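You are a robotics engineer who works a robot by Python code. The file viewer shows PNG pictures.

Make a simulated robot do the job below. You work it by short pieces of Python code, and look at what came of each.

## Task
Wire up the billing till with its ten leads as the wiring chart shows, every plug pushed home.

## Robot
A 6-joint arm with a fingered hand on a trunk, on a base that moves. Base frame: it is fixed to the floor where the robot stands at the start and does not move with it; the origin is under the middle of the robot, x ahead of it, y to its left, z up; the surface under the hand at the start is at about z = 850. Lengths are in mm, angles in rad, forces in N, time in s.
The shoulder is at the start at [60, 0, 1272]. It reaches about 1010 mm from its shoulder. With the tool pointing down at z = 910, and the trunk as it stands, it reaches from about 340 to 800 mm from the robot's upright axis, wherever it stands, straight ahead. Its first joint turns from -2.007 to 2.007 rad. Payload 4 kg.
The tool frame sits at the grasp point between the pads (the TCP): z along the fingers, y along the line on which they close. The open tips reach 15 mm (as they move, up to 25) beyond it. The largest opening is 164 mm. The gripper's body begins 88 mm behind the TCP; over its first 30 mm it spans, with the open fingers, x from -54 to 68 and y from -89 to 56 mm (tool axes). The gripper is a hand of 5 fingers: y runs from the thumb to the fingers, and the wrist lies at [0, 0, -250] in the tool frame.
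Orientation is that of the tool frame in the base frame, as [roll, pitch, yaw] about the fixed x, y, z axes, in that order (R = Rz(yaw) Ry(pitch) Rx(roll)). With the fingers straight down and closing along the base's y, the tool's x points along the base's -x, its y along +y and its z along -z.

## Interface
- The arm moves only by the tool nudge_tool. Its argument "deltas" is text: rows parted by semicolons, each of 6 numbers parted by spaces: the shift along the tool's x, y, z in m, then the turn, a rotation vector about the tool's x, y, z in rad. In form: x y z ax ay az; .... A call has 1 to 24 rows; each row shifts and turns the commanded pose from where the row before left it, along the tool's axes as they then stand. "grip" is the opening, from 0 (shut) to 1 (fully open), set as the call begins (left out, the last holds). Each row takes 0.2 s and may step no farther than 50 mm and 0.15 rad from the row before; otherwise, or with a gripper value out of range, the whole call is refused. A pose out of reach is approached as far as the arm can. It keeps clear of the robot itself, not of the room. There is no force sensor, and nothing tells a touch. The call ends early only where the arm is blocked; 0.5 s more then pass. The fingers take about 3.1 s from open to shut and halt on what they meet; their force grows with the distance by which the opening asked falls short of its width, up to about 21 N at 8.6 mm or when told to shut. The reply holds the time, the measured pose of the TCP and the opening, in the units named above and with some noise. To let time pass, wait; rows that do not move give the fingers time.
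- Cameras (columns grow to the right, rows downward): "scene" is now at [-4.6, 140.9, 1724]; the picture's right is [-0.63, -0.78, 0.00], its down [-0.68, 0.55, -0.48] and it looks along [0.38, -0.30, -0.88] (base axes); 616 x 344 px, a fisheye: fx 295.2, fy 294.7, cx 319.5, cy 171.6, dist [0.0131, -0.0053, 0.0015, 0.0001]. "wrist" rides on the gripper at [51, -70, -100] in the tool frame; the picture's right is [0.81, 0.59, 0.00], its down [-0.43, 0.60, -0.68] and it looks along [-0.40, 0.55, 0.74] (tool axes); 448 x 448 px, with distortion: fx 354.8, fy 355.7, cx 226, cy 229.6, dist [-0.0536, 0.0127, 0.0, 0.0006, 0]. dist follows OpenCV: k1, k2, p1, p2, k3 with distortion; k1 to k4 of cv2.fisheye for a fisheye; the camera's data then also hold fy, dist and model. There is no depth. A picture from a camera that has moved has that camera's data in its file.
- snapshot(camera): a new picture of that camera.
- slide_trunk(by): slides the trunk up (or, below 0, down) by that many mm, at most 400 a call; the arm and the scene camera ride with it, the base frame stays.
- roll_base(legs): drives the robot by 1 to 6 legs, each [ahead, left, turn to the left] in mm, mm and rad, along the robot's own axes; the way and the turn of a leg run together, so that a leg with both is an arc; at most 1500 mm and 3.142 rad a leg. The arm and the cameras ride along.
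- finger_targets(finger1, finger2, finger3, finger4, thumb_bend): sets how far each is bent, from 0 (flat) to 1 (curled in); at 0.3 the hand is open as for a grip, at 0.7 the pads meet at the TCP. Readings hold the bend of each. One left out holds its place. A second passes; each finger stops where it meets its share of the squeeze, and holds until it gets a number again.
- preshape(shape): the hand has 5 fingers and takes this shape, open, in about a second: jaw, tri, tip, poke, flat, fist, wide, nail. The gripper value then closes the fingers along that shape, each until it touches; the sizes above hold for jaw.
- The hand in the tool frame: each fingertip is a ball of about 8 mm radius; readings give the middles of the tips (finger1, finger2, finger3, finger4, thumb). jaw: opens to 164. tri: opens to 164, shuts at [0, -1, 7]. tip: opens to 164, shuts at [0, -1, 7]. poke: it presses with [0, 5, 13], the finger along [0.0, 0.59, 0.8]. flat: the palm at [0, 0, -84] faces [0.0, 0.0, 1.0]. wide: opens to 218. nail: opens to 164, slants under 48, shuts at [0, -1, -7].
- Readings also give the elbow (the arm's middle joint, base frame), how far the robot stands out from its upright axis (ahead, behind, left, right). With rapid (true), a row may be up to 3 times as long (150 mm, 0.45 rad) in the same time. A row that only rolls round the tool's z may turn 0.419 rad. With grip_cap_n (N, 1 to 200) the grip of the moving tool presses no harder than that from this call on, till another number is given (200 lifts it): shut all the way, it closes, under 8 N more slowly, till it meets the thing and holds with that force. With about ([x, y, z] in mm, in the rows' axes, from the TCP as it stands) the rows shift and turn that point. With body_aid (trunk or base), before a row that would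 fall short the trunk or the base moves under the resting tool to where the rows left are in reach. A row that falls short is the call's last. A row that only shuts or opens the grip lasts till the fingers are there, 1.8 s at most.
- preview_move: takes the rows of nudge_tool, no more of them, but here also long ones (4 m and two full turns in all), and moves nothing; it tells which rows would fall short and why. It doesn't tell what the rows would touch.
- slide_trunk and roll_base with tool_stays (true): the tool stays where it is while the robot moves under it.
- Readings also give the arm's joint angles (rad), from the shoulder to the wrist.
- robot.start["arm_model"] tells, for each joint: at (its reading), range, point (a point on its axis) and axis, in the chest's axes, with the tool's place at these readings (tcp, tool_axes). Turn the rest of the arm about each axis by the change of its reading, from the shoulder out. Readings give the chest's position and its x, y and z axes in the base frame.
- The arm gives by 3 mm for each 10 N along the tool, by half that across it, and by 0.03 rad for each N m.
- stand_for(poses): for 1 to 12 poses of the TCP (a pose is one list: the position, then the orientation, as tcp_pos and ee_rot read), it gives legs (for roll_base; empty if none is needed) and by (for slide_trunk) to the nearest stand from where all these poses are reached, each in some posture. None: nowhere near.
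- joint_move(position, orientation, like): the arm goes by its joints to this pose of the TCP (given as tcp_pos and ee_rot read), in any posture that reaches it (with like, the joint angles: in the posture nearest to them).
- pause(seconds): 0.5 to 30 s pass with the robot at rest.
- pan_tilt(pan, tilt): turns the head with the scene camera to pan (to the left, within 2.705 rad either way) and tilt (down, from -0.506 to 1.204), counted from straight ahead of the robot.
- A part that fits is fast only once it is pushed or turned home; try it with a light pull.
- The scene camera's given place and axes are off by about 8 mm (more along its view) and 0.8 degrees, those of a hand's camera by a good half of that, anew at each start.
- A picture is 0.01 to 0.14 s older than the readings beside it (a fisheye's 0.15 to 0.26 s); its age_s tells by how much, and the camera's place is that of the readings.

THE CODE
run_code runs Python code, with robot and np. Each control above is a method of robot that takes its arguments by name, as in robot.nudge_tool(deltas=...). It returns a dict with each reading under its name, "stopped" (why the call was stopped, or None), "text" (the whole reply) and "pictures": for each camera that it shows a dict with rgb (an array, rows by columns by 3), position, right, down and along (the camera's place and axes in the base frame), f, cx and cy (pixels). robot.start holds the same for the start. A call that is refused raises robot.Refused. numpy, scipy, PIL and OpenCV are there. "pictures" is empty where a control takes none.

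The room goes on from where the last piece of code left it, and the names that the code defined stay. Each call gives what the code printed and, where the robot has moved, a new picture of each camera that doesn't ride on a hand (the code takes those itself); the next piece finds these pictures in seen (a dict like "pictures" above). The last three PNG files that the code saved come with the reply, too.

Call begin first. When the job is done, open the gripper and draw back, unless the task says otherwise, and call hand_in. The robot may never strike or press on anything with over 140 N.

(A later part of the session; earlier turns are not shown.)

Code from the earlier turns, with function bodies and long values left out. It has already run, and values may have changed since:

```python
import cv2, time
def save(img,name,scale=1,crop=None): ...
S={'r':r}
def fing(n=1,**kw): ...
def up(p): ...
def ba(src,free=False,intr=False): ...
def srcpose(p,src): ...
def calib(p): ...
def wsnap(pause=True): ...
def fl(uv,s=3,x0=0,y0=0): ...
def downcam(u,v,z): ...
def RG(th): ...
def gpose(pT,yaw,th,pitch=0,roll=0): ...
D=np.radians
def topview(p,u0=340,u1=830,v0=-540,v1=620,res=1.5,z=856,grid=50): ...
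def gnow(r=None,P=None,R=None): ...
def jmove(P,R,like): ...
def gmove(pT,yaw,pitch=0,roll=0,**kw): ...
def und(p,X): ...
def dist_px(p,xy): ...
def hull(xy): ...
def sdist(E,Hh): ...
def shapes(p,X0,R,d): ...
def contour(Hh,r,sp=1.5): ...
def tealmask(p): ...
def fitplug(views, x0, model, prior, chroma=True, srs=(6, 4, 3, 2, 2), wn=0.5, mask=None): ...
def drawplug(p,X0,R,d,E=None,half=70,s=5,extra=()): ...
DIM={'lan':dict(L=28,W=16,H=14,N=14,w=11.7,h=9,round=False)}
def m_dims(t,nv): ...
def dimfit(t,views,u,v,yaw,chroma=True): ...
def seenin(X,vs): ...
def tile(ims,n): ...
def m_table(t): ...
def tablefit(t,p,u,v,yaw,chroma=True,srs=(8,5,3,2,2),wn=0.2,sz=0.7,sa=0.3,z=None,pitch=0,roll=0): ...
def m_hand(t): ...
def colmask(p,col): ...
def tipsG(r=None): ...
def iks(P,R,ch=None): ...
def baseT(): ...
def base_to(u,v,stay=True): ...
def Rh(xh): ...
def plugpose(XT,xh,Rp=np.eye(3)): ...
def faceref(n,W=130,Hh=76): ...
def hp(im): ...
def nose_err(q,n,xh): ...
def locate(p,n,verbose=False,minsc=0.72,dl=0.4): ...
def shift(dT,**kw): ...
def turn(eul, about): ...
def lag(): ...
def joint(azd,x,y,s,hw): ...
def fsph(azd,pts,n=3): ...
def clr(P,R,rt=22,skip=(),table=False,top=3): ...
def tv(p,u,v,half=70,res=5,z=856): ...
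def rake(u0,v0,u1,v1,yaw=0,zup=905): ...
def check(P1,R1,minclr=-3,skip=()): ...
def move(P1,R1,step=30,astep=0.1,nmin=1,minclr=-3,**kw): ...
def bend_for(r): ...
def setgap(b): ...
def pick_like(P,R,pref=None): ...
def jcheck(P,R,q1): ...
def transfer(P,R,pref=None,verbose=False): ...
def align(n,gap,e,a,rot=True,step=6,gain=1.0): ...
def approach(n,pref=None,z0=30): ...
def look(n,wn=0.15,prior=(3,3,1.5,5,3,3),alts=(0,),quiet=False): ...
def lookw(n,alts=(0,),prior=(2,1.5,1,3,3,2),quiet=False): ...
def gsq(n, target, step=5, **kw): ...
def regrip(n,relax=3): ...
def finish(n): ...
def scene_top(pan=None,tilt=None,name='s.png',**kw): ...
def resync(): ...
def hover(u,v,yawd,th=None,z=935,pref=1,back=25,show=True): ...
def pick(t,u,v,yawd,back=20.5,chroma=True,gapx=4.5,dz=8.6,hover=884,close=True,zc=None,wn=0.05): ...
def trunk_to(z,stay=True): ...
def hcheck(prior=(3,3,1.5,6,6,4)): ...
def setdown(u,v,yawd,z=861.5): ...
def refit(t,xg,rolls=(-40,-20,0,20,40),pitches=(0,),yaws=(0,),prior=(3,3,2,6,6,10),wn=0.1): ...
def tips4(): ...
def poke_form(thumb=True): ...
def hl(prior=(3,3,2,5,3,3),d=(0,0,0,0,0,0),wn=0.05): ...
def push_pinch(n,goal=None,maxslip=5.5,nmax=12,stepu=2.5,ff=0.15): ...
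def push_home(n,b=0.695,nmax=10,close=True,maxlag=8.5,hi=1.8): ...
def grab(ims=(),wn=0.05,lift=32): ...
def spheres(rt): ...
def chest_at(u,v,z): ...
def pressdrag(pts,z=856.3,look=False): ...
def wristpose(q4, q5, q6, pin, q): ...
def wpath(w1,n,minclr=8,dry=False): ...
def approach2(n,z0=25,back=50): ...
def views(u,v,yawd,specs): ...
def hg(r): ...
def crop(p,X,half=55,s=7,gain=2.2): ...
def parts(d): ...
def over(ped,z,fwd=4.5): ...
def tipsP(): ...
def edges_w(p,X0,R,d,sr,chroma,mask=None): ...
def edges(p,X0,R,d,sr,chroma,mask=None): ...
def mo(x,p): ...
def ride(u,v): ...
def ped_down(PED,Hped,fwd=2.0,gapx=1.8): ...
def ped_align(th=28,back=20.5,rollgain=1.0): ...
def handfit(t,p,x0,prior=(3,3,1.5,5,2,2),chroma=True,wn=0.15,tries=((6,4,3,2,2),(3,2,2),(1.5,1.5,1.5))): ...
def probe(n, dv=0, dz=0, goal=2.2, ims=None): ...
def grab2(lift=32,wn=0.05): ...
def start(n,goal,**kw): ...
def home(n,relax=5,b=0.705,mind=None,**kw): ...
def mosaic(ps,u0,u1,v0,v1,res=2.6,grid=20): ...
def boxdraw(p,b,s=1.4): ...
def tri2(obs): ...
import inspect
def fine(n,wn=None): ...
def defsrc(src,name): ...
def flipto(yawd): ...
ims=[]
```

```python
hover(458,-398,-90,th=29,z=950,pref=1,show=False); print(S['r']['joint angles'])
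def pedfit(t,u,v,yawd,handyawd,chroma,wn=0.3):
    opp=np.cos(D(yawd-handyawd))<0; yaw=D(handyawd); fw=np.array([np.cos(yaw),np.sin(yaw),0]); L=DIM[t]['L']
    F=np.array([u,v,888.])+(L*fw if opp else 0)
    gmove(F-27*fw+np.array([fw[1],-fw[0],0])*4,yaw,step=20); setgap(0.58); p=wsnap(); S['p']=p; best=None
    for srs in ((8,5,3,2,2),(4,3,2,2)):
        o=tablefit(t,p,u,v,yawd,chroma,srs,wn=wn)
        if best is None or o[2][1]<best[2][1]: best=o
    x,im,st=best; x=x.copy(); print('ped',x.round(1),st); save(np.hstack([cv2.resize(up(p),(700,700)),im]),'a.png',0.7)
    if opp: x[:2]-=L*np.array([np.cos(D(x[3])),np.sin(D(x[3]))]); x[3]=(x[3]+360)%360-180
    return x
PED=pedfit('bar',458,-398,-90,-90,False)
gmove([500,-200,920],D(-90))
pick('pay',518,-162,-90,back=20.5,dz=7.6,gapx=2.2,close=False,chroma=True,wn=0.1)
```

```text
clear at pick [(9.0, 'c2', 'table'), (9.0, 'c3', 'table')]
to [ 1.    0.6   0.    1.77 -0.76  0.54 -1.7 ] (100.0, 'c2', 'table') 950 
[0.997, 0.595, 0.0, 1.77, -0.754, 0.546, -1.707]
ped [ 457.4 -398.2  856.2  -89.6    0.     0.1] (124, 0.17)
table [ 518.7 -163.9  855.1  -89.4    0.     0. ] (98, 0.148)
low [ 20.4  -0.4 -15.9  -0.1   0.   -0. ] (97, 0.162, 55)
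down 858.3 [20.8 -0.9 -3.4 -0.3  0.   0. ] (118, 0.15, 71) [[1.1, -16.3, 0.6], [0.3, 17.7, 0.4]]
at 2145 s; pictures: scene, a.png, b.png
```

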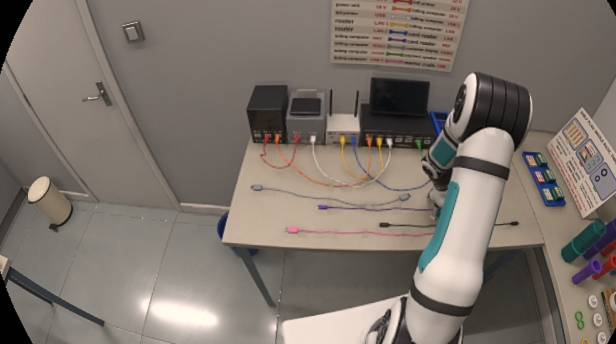

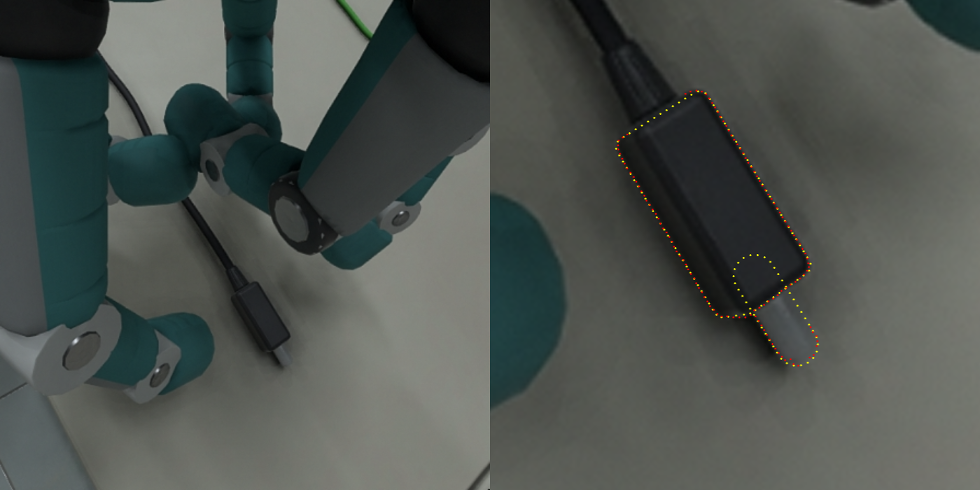

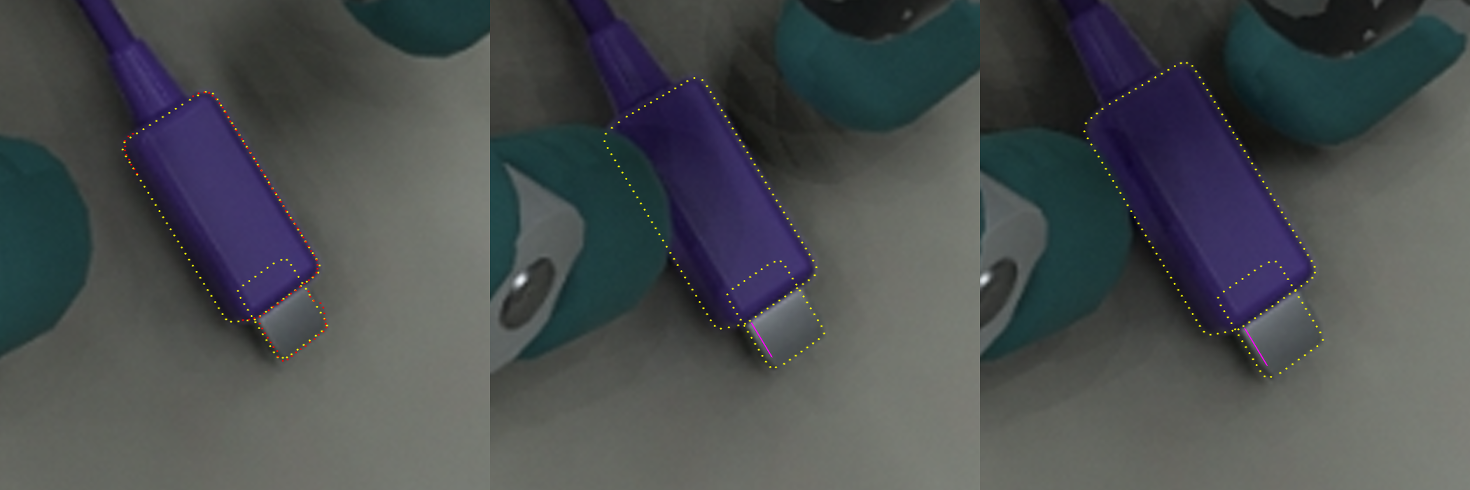

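```python
def flatgrab(wn=0.3,lift=20):
    fing(2,finger1=1.0,finger4=1.0); print(tipsG().round(1).tolist())
    shift([0,0,6],step=3); shift([0,0,lift],step=8)
    tg=tipsG(); c=tg.mean(0); yw=np.degrees(np.arctan2(tg[0,0]-tg[1,0],tg[1,1]-tg[0,1])); rl=np.degrees(np.arctan2(tg[1,2]-tg[0,2],tg[1,1]-tg[0,1]))
    im=refit(S['t'],np.array([c[0]+21,c[1]+21*D(yw)-0.5,c[2]-4.5,yw,1,rl]),rolls=(rl,),pitches=(-4,0,4),yaws=(-4,4),wn=wn); print(tipsP())
    save(np.hstack([cv2.resize(up(S['p']),(700,700),interpolation=cv2.INTER_CUBIC),im]),'a.png',0.8)
shift([-0.5,0,-0.2],step=2)
flatgrab()
```

```text
[[-5.5, -10.0, 1.3], [-0.2, 13.5, 0.9]]
refit [14.3 -3.3 -1.2  0.9 -4.9 -8.8] (20, 0.193, 8) [[-7.5, -4.8, 3.6], [-6.4, 6.8, 1.8]]
[[-21.3, -2.1, 6.4], [-20.2, 9.6, 6.3]]
at 2150 s; pictures: scene, a.png
```

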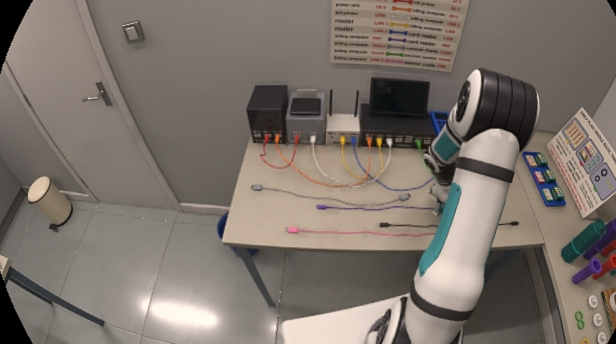

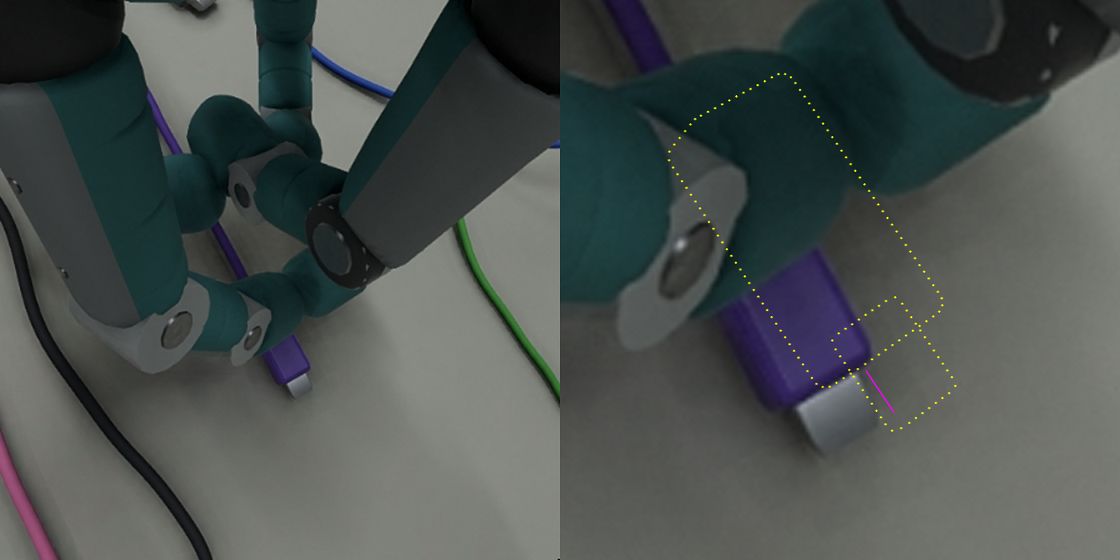

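```python
setgap(0.6); p=wsnap(); x,im,st=tablefit('pay',p,519,-162,-89,True,(8,5,3,2,2),wn=0.1); print(x.round(1),st)
pick('pay',x[0],x[1],x[3],back=18.5,dz=7.2,gapx=1.0,close=False,chroma=True,wn=0.1)
print(S['r']['bend'], gnow()[0].round(1))
```

```text
[ 516.8 -160.3  855.4  -93.3    0.    -0. ] (120, 0.158)
table [ 517.1 -160.7  855.1  -93.2    0.     0. ] (107, 0.157)
low [ 18.2  -0.4 -16.    0.    0.   -0. ] (90, 0.152, 54)
down 857.8 [18.2 -1.4 -3.7 -0.   0.  -0. ] (99, 0.154, 57) [[0.1, -15.1, 0.2], [-0.5, 15.3, 0.1]]
[0.66, 0.76, 0.76, 0.66, 1.0] [ 517.7 -141.   860.7]
at 2159 s; pictures: scene, b.png
```

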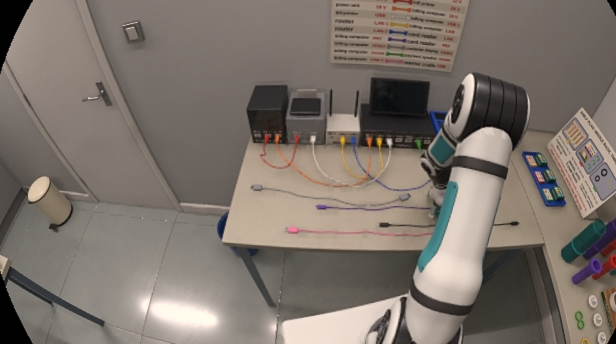

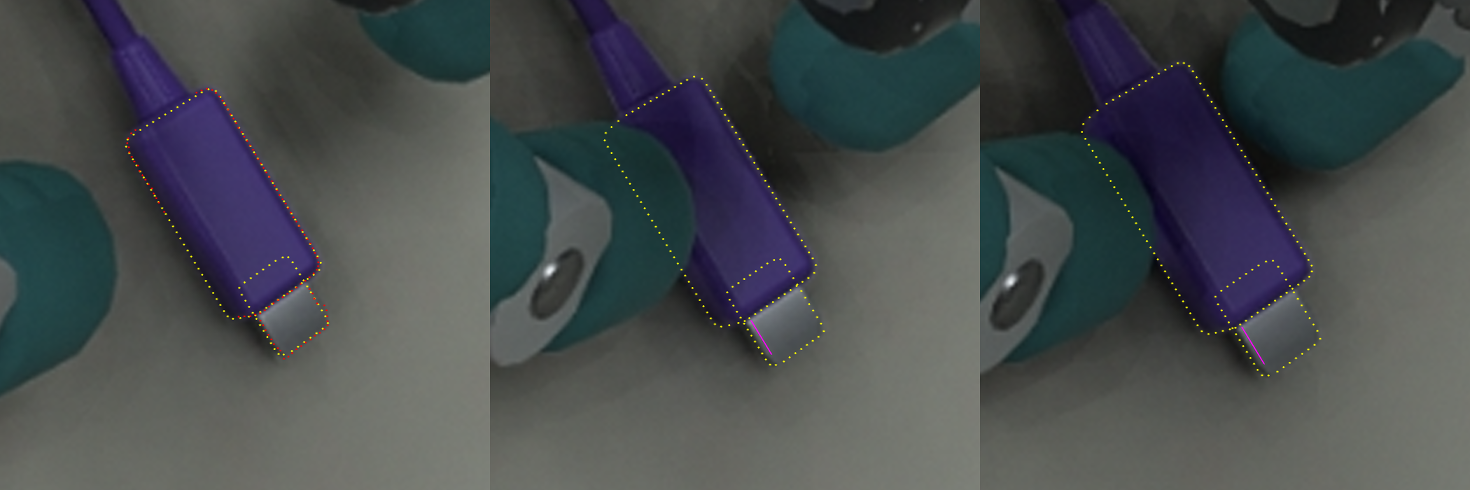

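```python
fing(2,finger1=0.69,finger4=0.69); ims=[hl(d=(-1,0,0,0,0,0),wn=0.1)]; print(S['r']['bend'])
shift([0,0,-2],step=2); ims.append(hl(wn=0.1)); print(S['r']['bend'])
fing(2,finger1=0.715,finger4=0.715); ims.append(hl(wn=0.1)); print(S['r']['bend'])
save(np.hstack(ims),'b.png',0.7)
```

```text
hand [17.9 -1.  -5.1  0.7  0.3  0. ] (0.16, 43) [[-0.6, -12.4, -1.5], [-0.4, 12.4, -1.2]] tips over centre 3.6 gap 24.8 z 861.6
[0.67, 0.76, 0.76, 0.67, 1.0]
hand [18.5 -0.7 -5.2  1.2  0.8  0. ] (0.161, 39) [[0.6, -11.6, -0.9], [-0.4, 12.4, -1.2]] tips over centre 3.8 gap 24.0 z 861.0
[0.67, 0.76, 0.76, 0.67, 1.0]
hand [18.3 -0.8 -5.8  1.   0.8  0. ] (0.161, 40) [[-0.5, -12.2, -0.9], [-0.4, 12.4, -1.2]] tips over centre 4.4 gap 24.6 z 862.2
[0.67, 0.76, 0.76, 0.67, 1.0]
at 2165 s; pictures: scene, b.png
```

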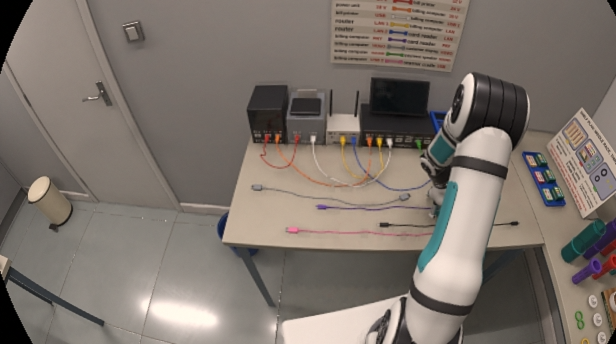

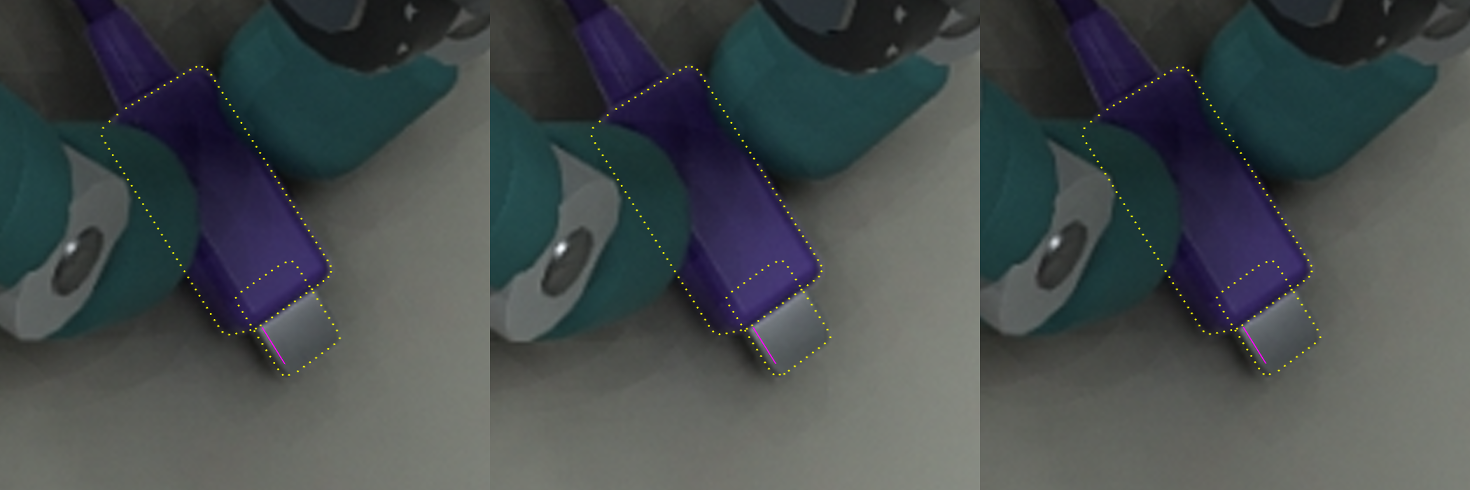

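```python
ims=[]
for dz in (4,4,6):
    shift([0,0,dz],step=2); ims.append(hl(wn=0.1,prior=(3,3,3,5,4,3))); print(S['r']['bend'])
save(np.hstack(ims),'b.png',0.7)
```

```text
hand [18.2 -0.7 -6.5  0.4  1.2  0. ] (0.148, 41) [[-1.4, -12.5, -2.8], [-0.5, 11.7, -2.7]] tips over centre 3.4 gap 24.2 z 862.7
[0.67, 0.76, 0.76, 0.66, 1.0]
hand [16.9 -1.7 -8.2 -2.5  1.2  0. ] (0.151, 40) [[-2.6, -12.2, -3.3], [-1.9, 13.5, -3.4]] tips over centre 4.4 gap 25.7 z 864.8
[0.67, 0.76, 0.76, 0.66, 1.0]
hand [ 15.   -2.3 -10.2  -5.    1.1  -0. ] (0.161, 40) [[-4.5, -11.3, -4.8], [-2.7, 13.4, -5.3]] tips over centre 4.8 gap 24.8 z 868.9
[0.67, 0.76, 0.76, 0.66, 1.0]
at 2169 s; pictures: scene, b.png
```

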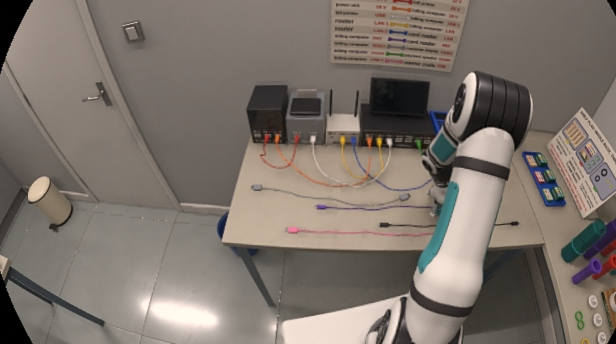

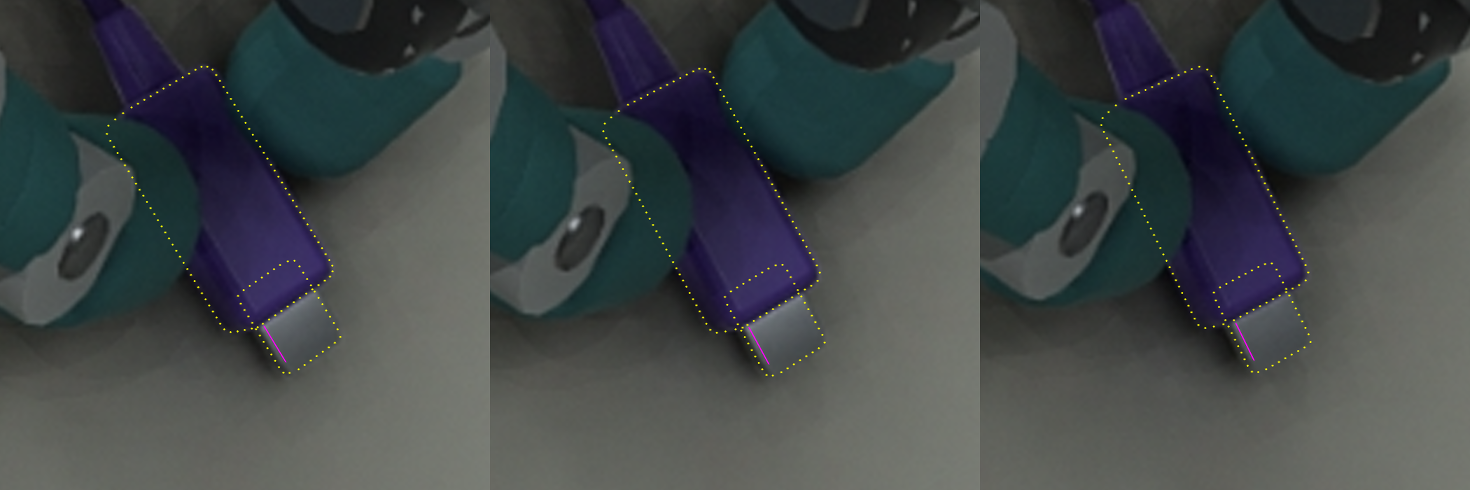

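```python
ims=[]
shift([0,0,4],step=2); ims.append(hl(wn=0.1,prior=(3,3,3,5,4,3)))
for b in (0.75,0.8,0.88,1.0):
    t0=tipsG().mean(0); fing(2,finger1=b,finger4=b); dt=tipsG().mean(0)-t0
    ims.append(hl(d=(dt[0],dt[1],dt[2]*1.2,0,0,0),wn=0.1,prior=(3,3,3,5,4,3))); print(b,S['r']['bend'])
save(tile(ims,3),'b.png',0.7)
```

```text
hand [ 15.1  -2.4 -10.1  -5.    1.   -0. ] (0.145, 49) [[-4.5, -11.3, -4.8], [-2.7, 13.4, -5.3]] tips over centre 4.7 gap 24.8 z 873.8
hand [16.5 -3.7 -6.2 -0.5  1.  -0. ] (0.17, 31) [[-3.4, -6.4, -0.1], [-3.4, 7.8, -2.2]] tips over centre 4.7 gap 14.3 z 873.7
0.75 [0.71, 0.76, 0.76, 0.69, 1.0]
hand [14.8 -4.7 -3.8  0.4  1.3 -0. ] (0.145, 20) [[-7.4, -4.6, 1.8], [-6.6, 6.1, 0.2]] tips over centre 4.3 gap 10.9 z 873.7
0.8 [0.73, 0.76, 0.76, 0.72, 1.0]
hand [16.1 -4.9 -3.4  0.6  2.  -0. ] (0.161, 36) [[-7.4, -4.6, 1.8], [-6.9, 6.0, -0.3]] tips over centre 3.3 gap 10.8 z 873.7
0.88 [0.73, 0.76, 0.76, 0.72, 1.0]
hand [15.9 -5.4 -2.1  0.8  2.4 -0. ] (0.148, 37) [[-7.4, -4.6, 1.8], [-6.9, 6.0, -0.3]] tips over centre 1.9 gap 10.8 z 873.7
1.0 [0.73, 0.76, 0.76, 0.72, 1.0]
at 2180 s; pictures: scene, b.png
```

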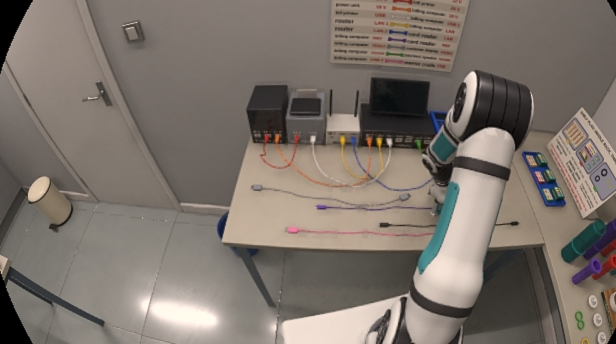

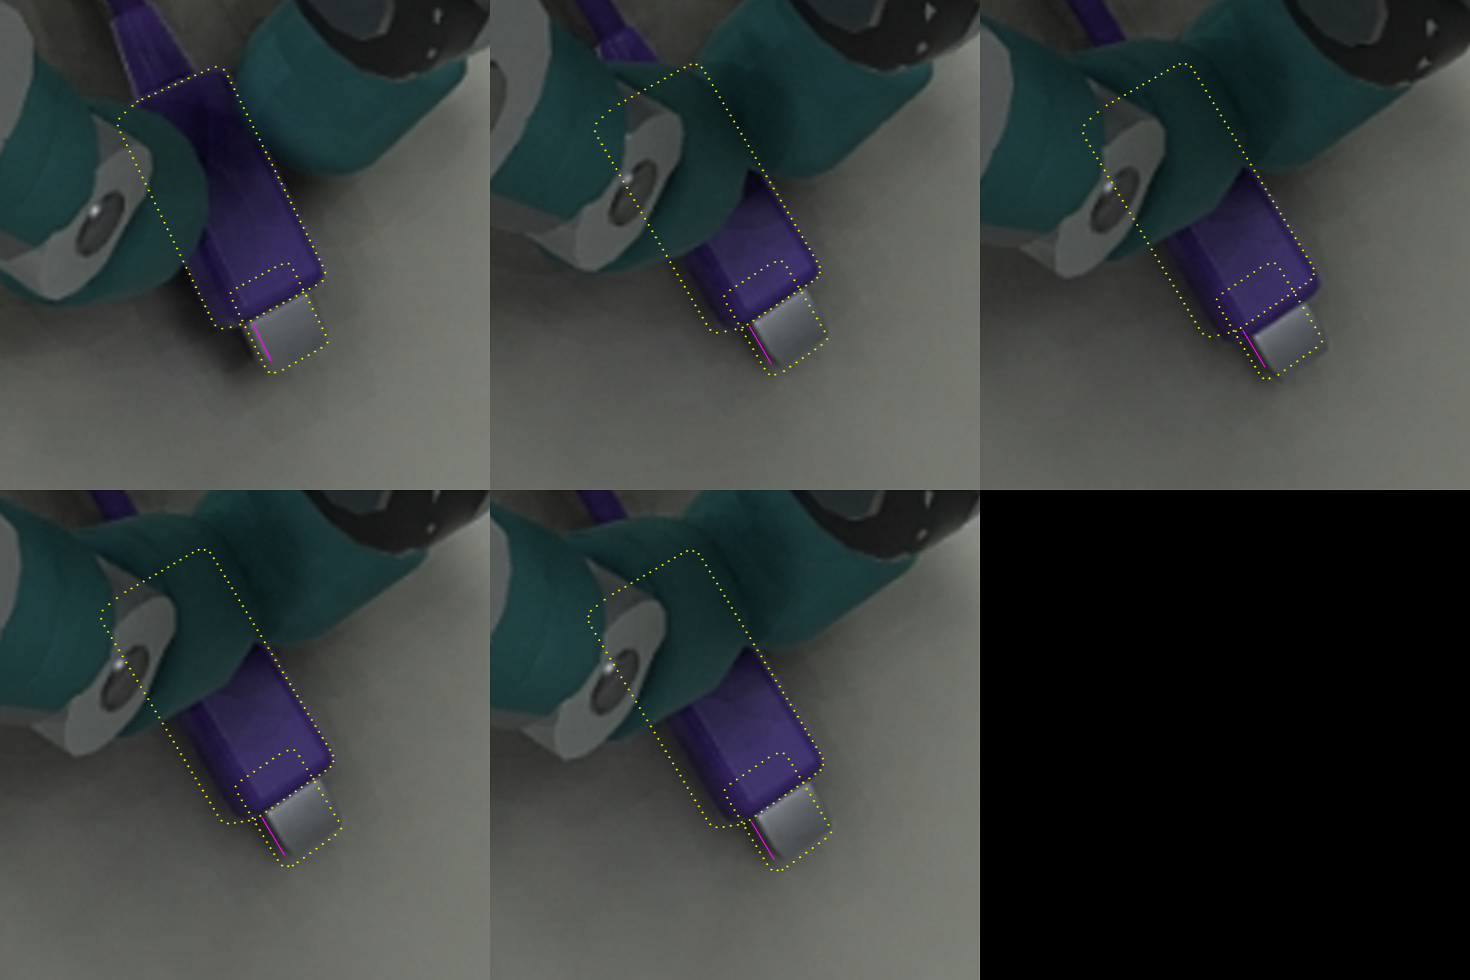

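```python
setgap(0.6); p=wsnap(); x,im,st=tablefit('pay',p,517,-160,-93,True,(8,5,3,2,2),wn=0.1); print(x.round(1),st)
pick('pay',x[0],x[1],x[3],back=19,dz=7.6,gapx=1.0,close=False,chroma=True,wn=0.1)
def lightgrab(b,wn=0.1):
    ims=[]
    fing(2,finger1=b-0.025,finger4=b-0.025); shift([0,0,-1.5],step=2); fing(2,finger1=b,finger4=b); ims.append(hl(d=(-1,0,-1.5,0,0,0),wn=wn))
    for dz in (5,5,6,10):
        t0=tipsG().mean(0); shift([0,0,dz],step=2.5); dt=tipsG().mean(0)-t0; ims.append(hl(d=(dt[0],dt[1],dt[2],0,0,0),wn=wn,prior=(3,3,3,5,4,3)))
    print(tipsP()); save(np.hstack([ims[0],ims[2],ims[4]]),'a.png',0.7)
if abs(S['xh'][1]-tipsG()[:,1].mean()+1)<1.2: lightgrab(0.715)
```

```text
[ 517.7 -160.1  855.2  -93.2    0.     0. ] (114, 0.155)
table [ 518.1 -160.6  855.1  -93.2    0.     0. ] (111, 0.145)
low [ 17.9  -0.2 -16.   -0.1   0.   -0. ] (91, 0.142, 55)
down 858.2 [18.5 -1.  -3.4 -0.1  0.  -0. ] (100, 0.154, 57) [[-1.5, -14.7, 0.4], [0.0, 15.3, 0.9]]
hand [19.4 -0.7 -6.   1.1  0.7  0. ] (0.161, 42) [[-0.2, -12.2, -0.7], [-0.6, 12.8, -1.2]] tips over centre 4.8 gap 25.0 z 862.1
hand [18.4 -0.9 -7.7 -0.9  1.4  0. ] (0.169, 40) [[-2.2, -12.1, -2.7], [-0.9, 12.0, -2.5]] tips over centre 4.7 gap 24.1 z 863.7
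hand [17.4 -1.7 -8.8 -2.4  2.2  0. ] (0.157, 50) [[-3.3, -12.1, -2.9], [-1.6, 12.3, -3.3]] tips over centre 4.9 gap 24.5 z 867.6
hand [17.3 -1.7 -8.7 -2.1  1.8 -0. ] (0.147, 51) [[-3.3, -12.1, -2.9], [-1.6, 12.3, -3.3]] tips over centre 5.0 gap 24.5 z 872.8
hand [17.4 -1.4 -9.1 -1.7  1.6 -0. ] (0.146, 48) [[-3.3, -12.1, -2.9], [-1.6, 12.3, -3.3]] tips over centre 5.5 gap 24.5 z 883.4
[[-20.6, -11.3, 5.7], [-19.6, 13.1, 5.3]]
at 2200 s; pictures: scene, b.png, a.png
```

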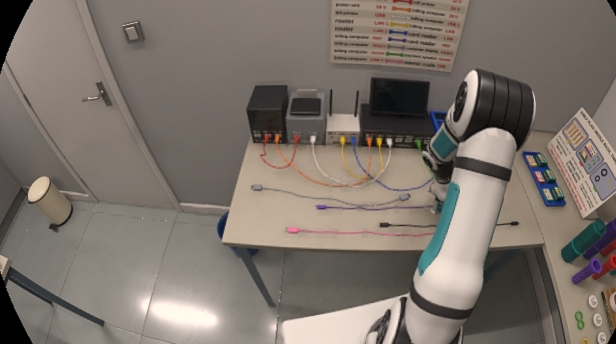

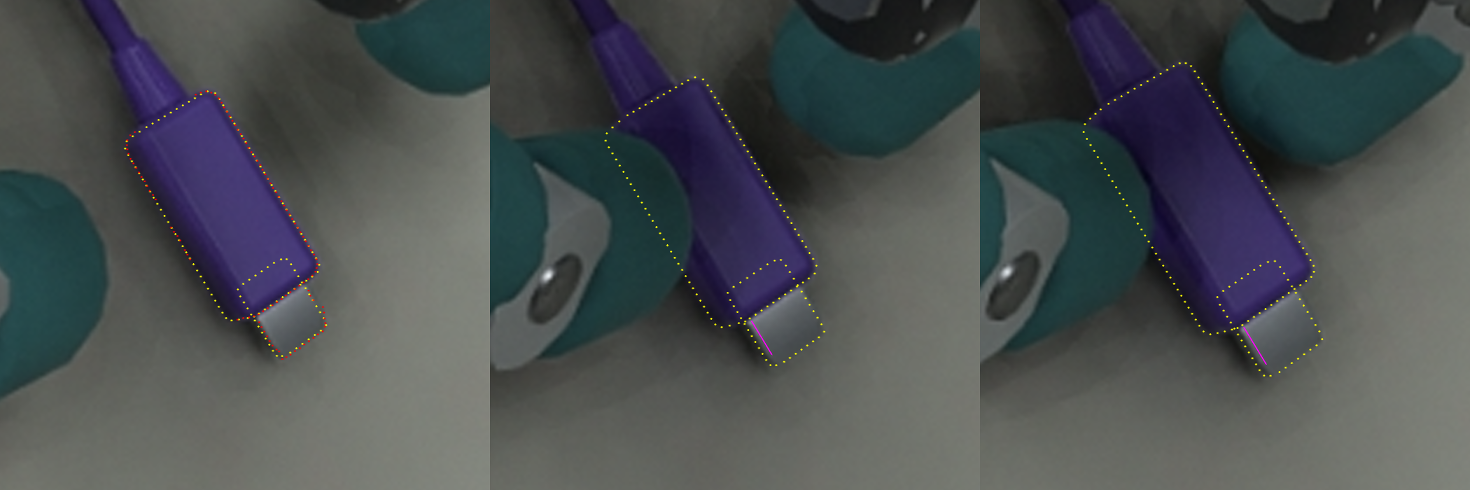

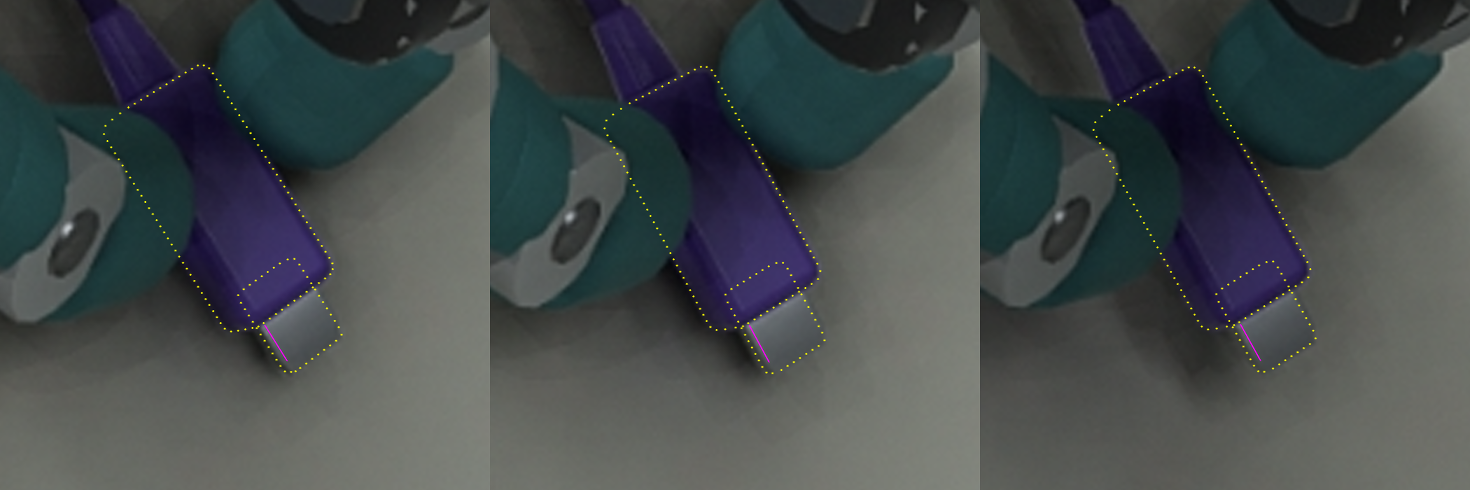

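```python
gmove([510,-170,874],D(-92),step=6); gmove([485,-350,874],D(-95),step=9)
im=hl(wn=0.1,prior=(3,3,3,5,4,3)); print(tipsP()); ims=[im]
if np.diff(tipsG()[:,1])[0]>22:
    gmove([480,-360,884],D(-92),step=5); gmove([458,-380,884],D(-89),step=6); ims.append(hl(wn=0.1,prior=(3,3,3,5,4,3)))
save(np.hstack([cv2.resize(up(S['p']),(700,700),interpolation=cv2.INTER_CUBIC)]+ims),'a.png',0.7)
```

```text
hand [17.3 -1.5 -9.2 -2.   2.1 -0. ] (0.161, 54) [[-2.5, -11.2, -2.3], [-1.6, 12.3, -3.3]] tips over centre 5.7 gap 23.5 z 874.3
[[-19.7, -10.4, 6.2], [-19.6, 13.2, 5.2]]
hand [17.2 -2.  -8.8 -3.1  1.7 -0. ] (0.171, 47) [[-2.5, -11.2, -2.3], [-1.6, 12.3, -3.3]] tips over centre 5.4 gap 23.5 z 884.7
at 2211 s; pictures: scene, a.png
```

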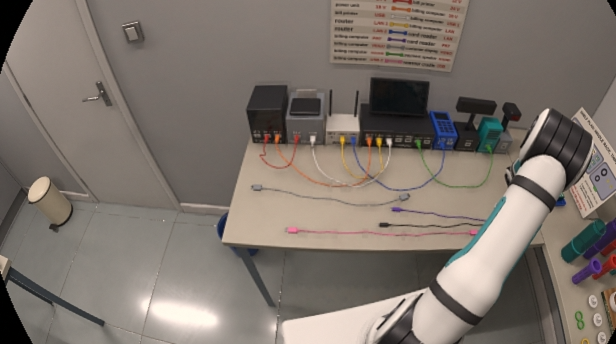

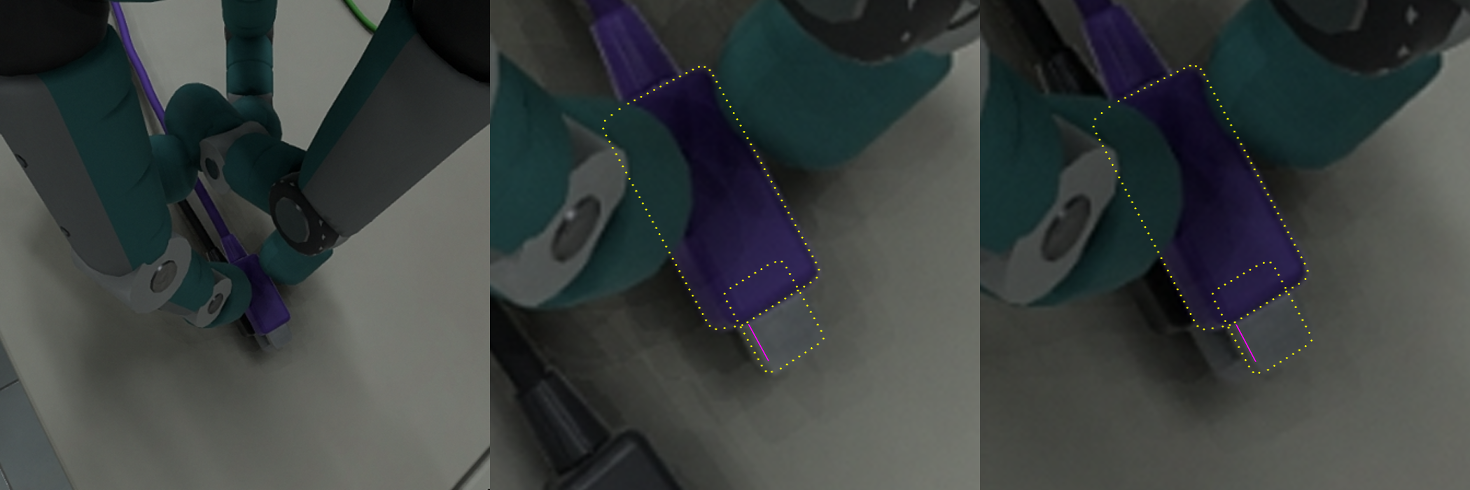

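```python
src=inspect.getsource(ped_down).replace("gapx=1.8)","gapx=1.8,press=0.8)").replace("over(PED,z-0.8,fwd)","over(PED,z-press,fwd)").replace("rolls=(-6,6)","rolls=(0,)").replace("wn=0.5","wn=S.get('wn',0.5)")
defsrc(src,'ped_down')
src=inspect.getsource(ped_align).replace("rolls=(x[5]-rl-7,x[5]-rl,x[5]-rl+7)","rolls=(0,),yaws=(-3,0,3)").replace("wn=0.5","wn=S.get('wn',0.5)")
defsrc(src,'ped_align')
S['wn']=0.1
gmove([456,-392,884],D(-88),step=5)
ped_down(PED,11.5,fwd=1.0,press=2.0)
```

```text
hand [17.3 -1.8 -8.9 -2.7  1.2 -0. ] (0.153, 48) [[-2.5, -11.2, -2.3], [-1.6, 12.3, -3.3]] tips over centre 5.7 gap 23.5 z 886.9
err [ 1.1 -1.1 -0.2]
refit [18.3 -1.9 -5.3 -3.1  0.7 -0. ] (121, 0.162, 77) [[0.6, -16.7, 1.4], [-0.0, 17.0, 0.7]]
[[-16.9, -15.7, 6.4], [-19.3, 17.9, 5.7]]
on [ 458.  -400.   868.7  -89.6    0.9   -0.3] expected z 866.4
at 2216 s; pictures: scene, b.png
```

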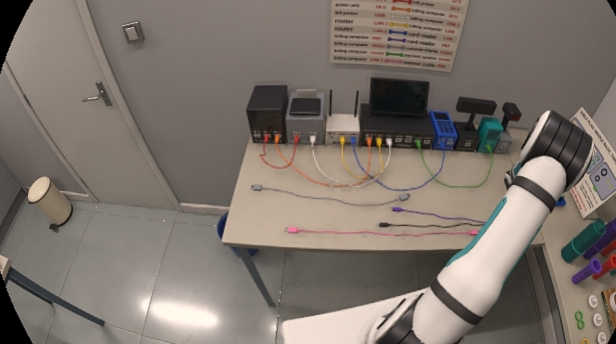

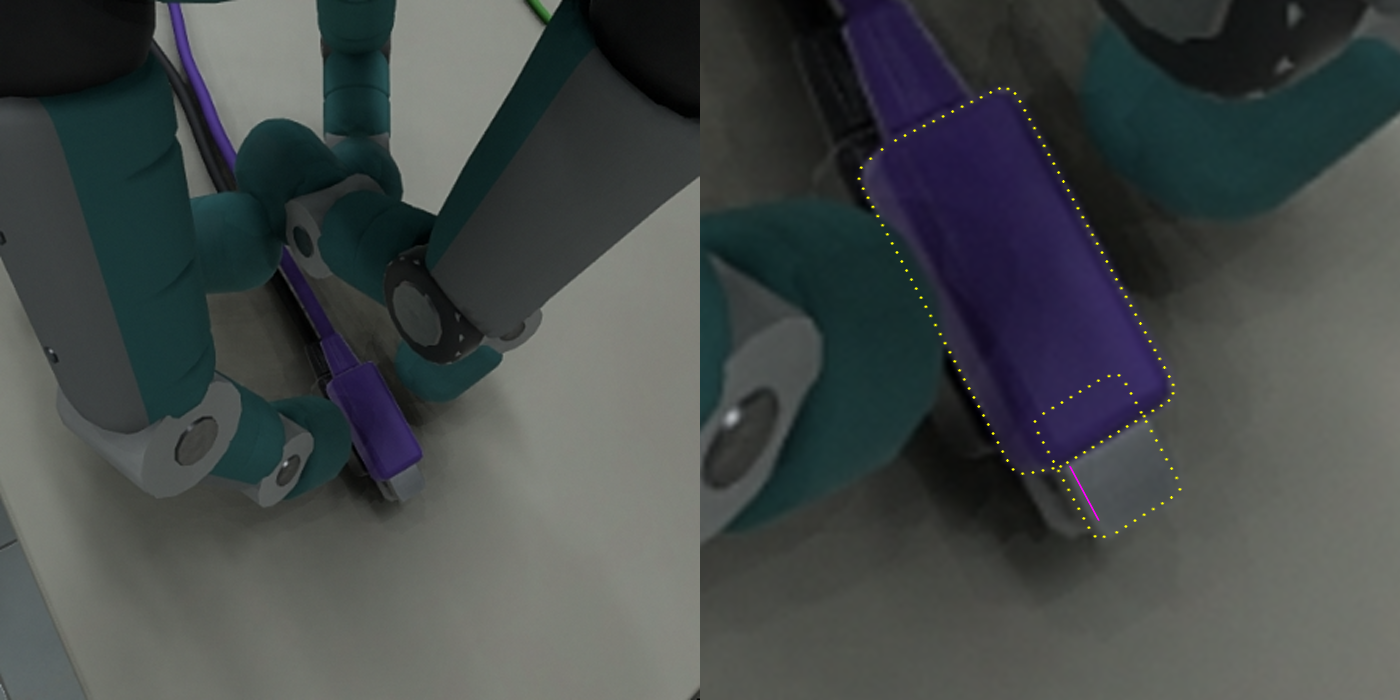

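```python
S['on'][4:]=0; ped_align(29,20.5,0); S['xh'][5]=0; im=hl(wn=.1); print(tipsP())
```

```text
refit [19.4 -0.3 -0.  -0.7 -0.1  0. ] (130, 0.153, 94) [[0.6, -16.7, 1.4], [-0.0, 17.0, 0.7]]
[[-18.6, -16.6, 1.4], [-19.6, 17.1, 0.7]]
on [ 456.6 -399.2  869.3  -90.    -0.3   -0.3]
hand [19.4 -0.2 -0.2 -0.4  0.8  0. ] (0.154, 94) [[0.6, -16.7, 1.4], [-0.0, 17.0, 0.7]] tips over centre 0.9 gap 33.7 z 869.2
[[-18.7, -16.6, 1.3], [-19.5, 17.1, 0.6]]
at 2218 s; pictures: scene, b.png
```

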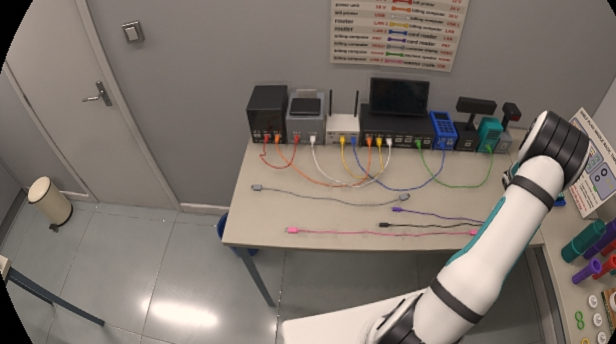

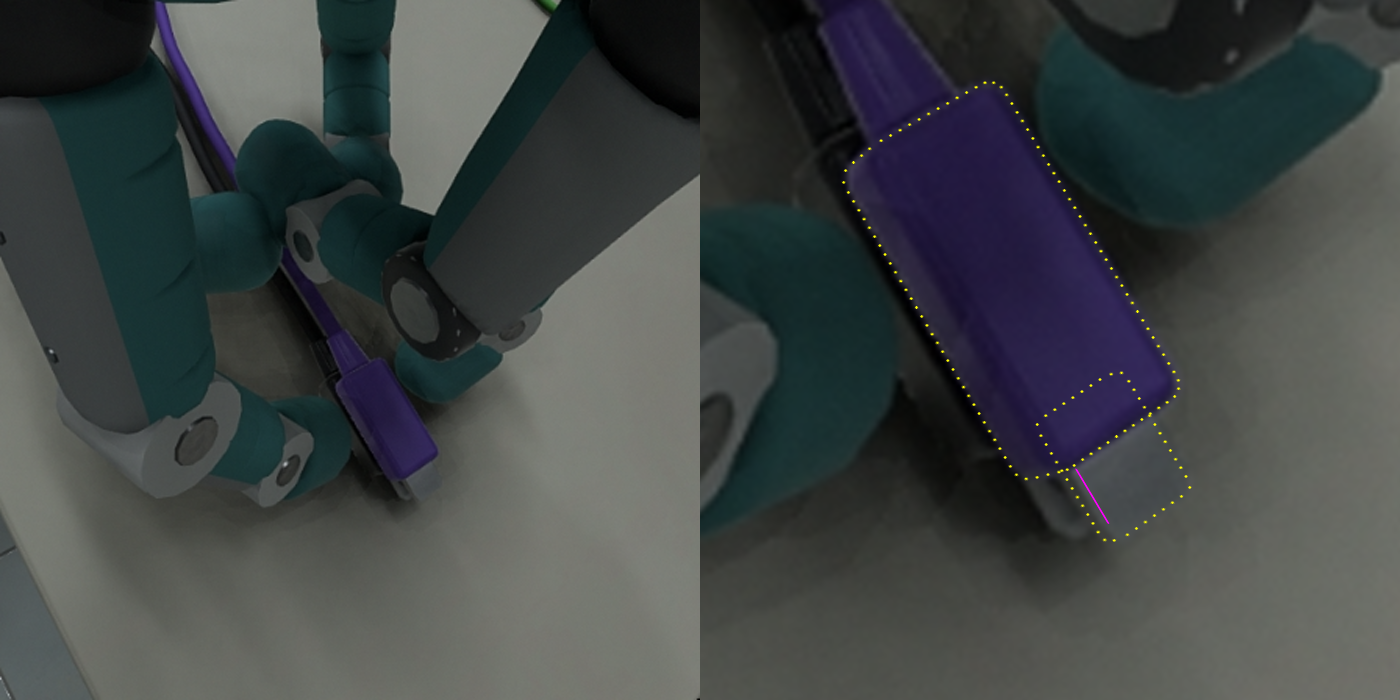

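```python
shift([0.5,1.2,-0.3],step=2); S['xh'][0]+=1.2
grab(wn=.1,lift=16); print(tipsP())
```

```text
hand [17.5 -1.2  0.1 -0.1  1.7  0. ] (0.135, 61) [[-3.9, -12.1, 1.2], [-3.9, 11.9, 1.1]] tips over centre 0.4 gap 24.0 z 868.5
hand [16.6 -1.4 -0.5 -0.4  1.9  0. ] (0.113, 59) [[-4.7, -12.0, 0.5], [-4.7, 12.2, 0.5]] tips over centre 0.3 gap 24.2 z 890.6
[[-21.3, -10.8, 0.3], [-21.4, 13.4, 0.3]]
at 2225 s; pictures: scene, b.png
```

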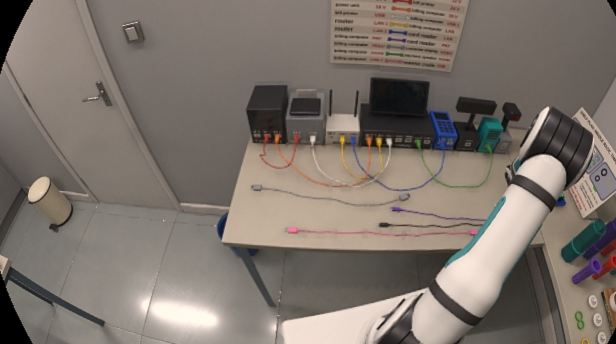

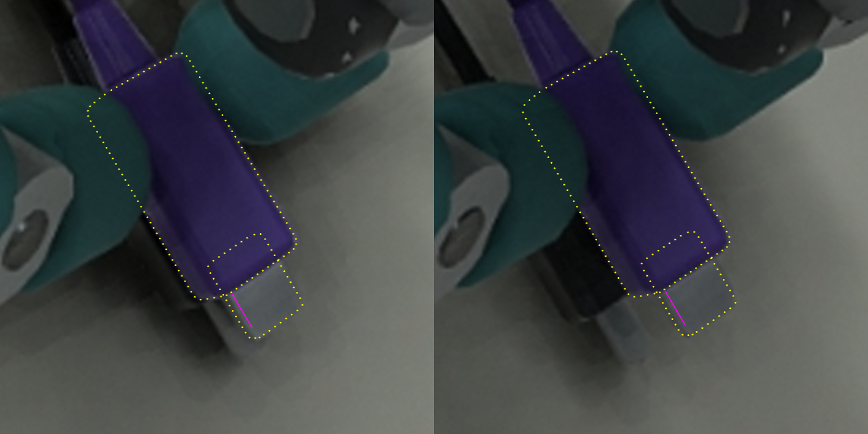

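```python
gmove([490,-385,910],D(-85),step=12); gmove([570,-360,925],D(-68),step=15); gmove([650,-300,925],D(-50),step=15); gmove([700,-235,918],D(-40),step=15)
print(S['r']['joint angles'])
flipto(-3)
gmove([715,-200,918],D(0),step=12)
im=hl(wn=0.1); print(tipsP())
trunk_to(1080); resync(); print(S['r']['joint angles'])
approach2('KPAY'); save(np.hstack([cv2.resize(up(S['p']),(700,700),interpolation=cv2.INTER_CUBIC),S['im']]),'a.png',0.8)
```

```text
[0.723, 0.803, 0.0, 1.501, -0.311, 0.36, -2.655]
from [-0.311  0.36  -2.655] target [ 0.85  0.83  0.    1.45 -2.57 -0.49 -1.01]
end [ 0.77  0.76  0.    1.7  -0.55 -0.06 -2.42] [-38. -12.   8.] (50.7, 'c2', 'table') 6
[0.77, 0.759, 0.0, 1.696, -0.51, -0.058, -2.457] None
end [ 0.8   0.76  0.    1.65 -2.   -0.12 -1.21] [-25. -10.   2.] (50.9, 'c2', 'table') 12
[0.798, 0.766, 0.0, 1.649, -2.059, -0.117, -1.15] None
end [ 0.85  0.83  0.    1.45 -2.57 -0.49 -1.01] [-3. -0.  0.] (58.6, 'c2', 'table') 8
[0.852, 0.836, 0.0, 1.44, -2.581, -0.494, -0.997] None
(array([ 700.445, -234.272,  916.474]), array([-2.819,  0.204,  0.057]))
hand [16.9 -0.7 -0.8  0.4  1.8  0. ] (0.144, 66) [[-4.7, -12.0, 0.5], [-4.7, 12.2, 0.5]] tips over centre 0.6 gap 24.2 z 917.5
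[[-21.8, -11.1, 0.6], [-21.6, 13.1, 0.6]]
[0.803, 0.702, 0.0, 1.445, -2.677, -0.609, -0.887]
hand [17.  -0.7 -0.8  0.4  1.6  0. ] (106, 0.144, 66)
hand [16.9 -0.8 -0.7  0.5  2.   0. ] (0.158, 65) loc ([-0.2, 1.6, 0.3], 9, 0.19) NOSE [-20.3   1.3   0.1] [ 0.2  0.6 -0.3] lag [ 0.2 -1.3 -0.1] tips [-4.7  0.1  0.5]
hand [16.9 -0.8 -0.4  0.7  2.1  0. ] (0.152, 67) loc ([-0.3, 2.4, 0.3], 8, 0.16) NOSE [-10.2   0.3  -0.3] [-0.2  0.2  0.1] lag [ 0.4 -1.8  0.4] tips [-4.7  0.1  0.5]
hand [16.8 -0.9 -0.4  0.8  2.2  0. ] (0.151, 65) loc ([-0.3, 1.7, -0.3], 4, 0.07) NOSE [-1.3 -0.6 -0.3] [-0.   0.1  0.2] lag [-0.9 -1.2  0.9] tips [-4.7  0.1  0.5]
hand [16.9 -0.9 -0.3  0.7  1.9  0. ] (0.153, 67) loc ([-0.4, 1.9, -0.9], 4, 0.09) NOSE [-2.6 -0.3  0.7] [-0.1 -0.2  0.2] lag [-0.2 -1.   0.3] tips [-4.7  0.1  0.5]
hand [16.9 -0.9 -0.3  0.6  1.8  0. ] (0.142, 68) loc ([0.4, 1.2, -0.4], 4, 0.1) NOSE [-2.4  0.4 -0.2] [-0.2 -0.3  0.2] lag [ 0.1 -1.4  0.5] tips [-4.7  0.1  0.5]
[0.75, 0.848, 0.0, 1.264, -2.686, -0.588, -0.81]
at 2249 s; pictures: scene, b.png, a.png
```

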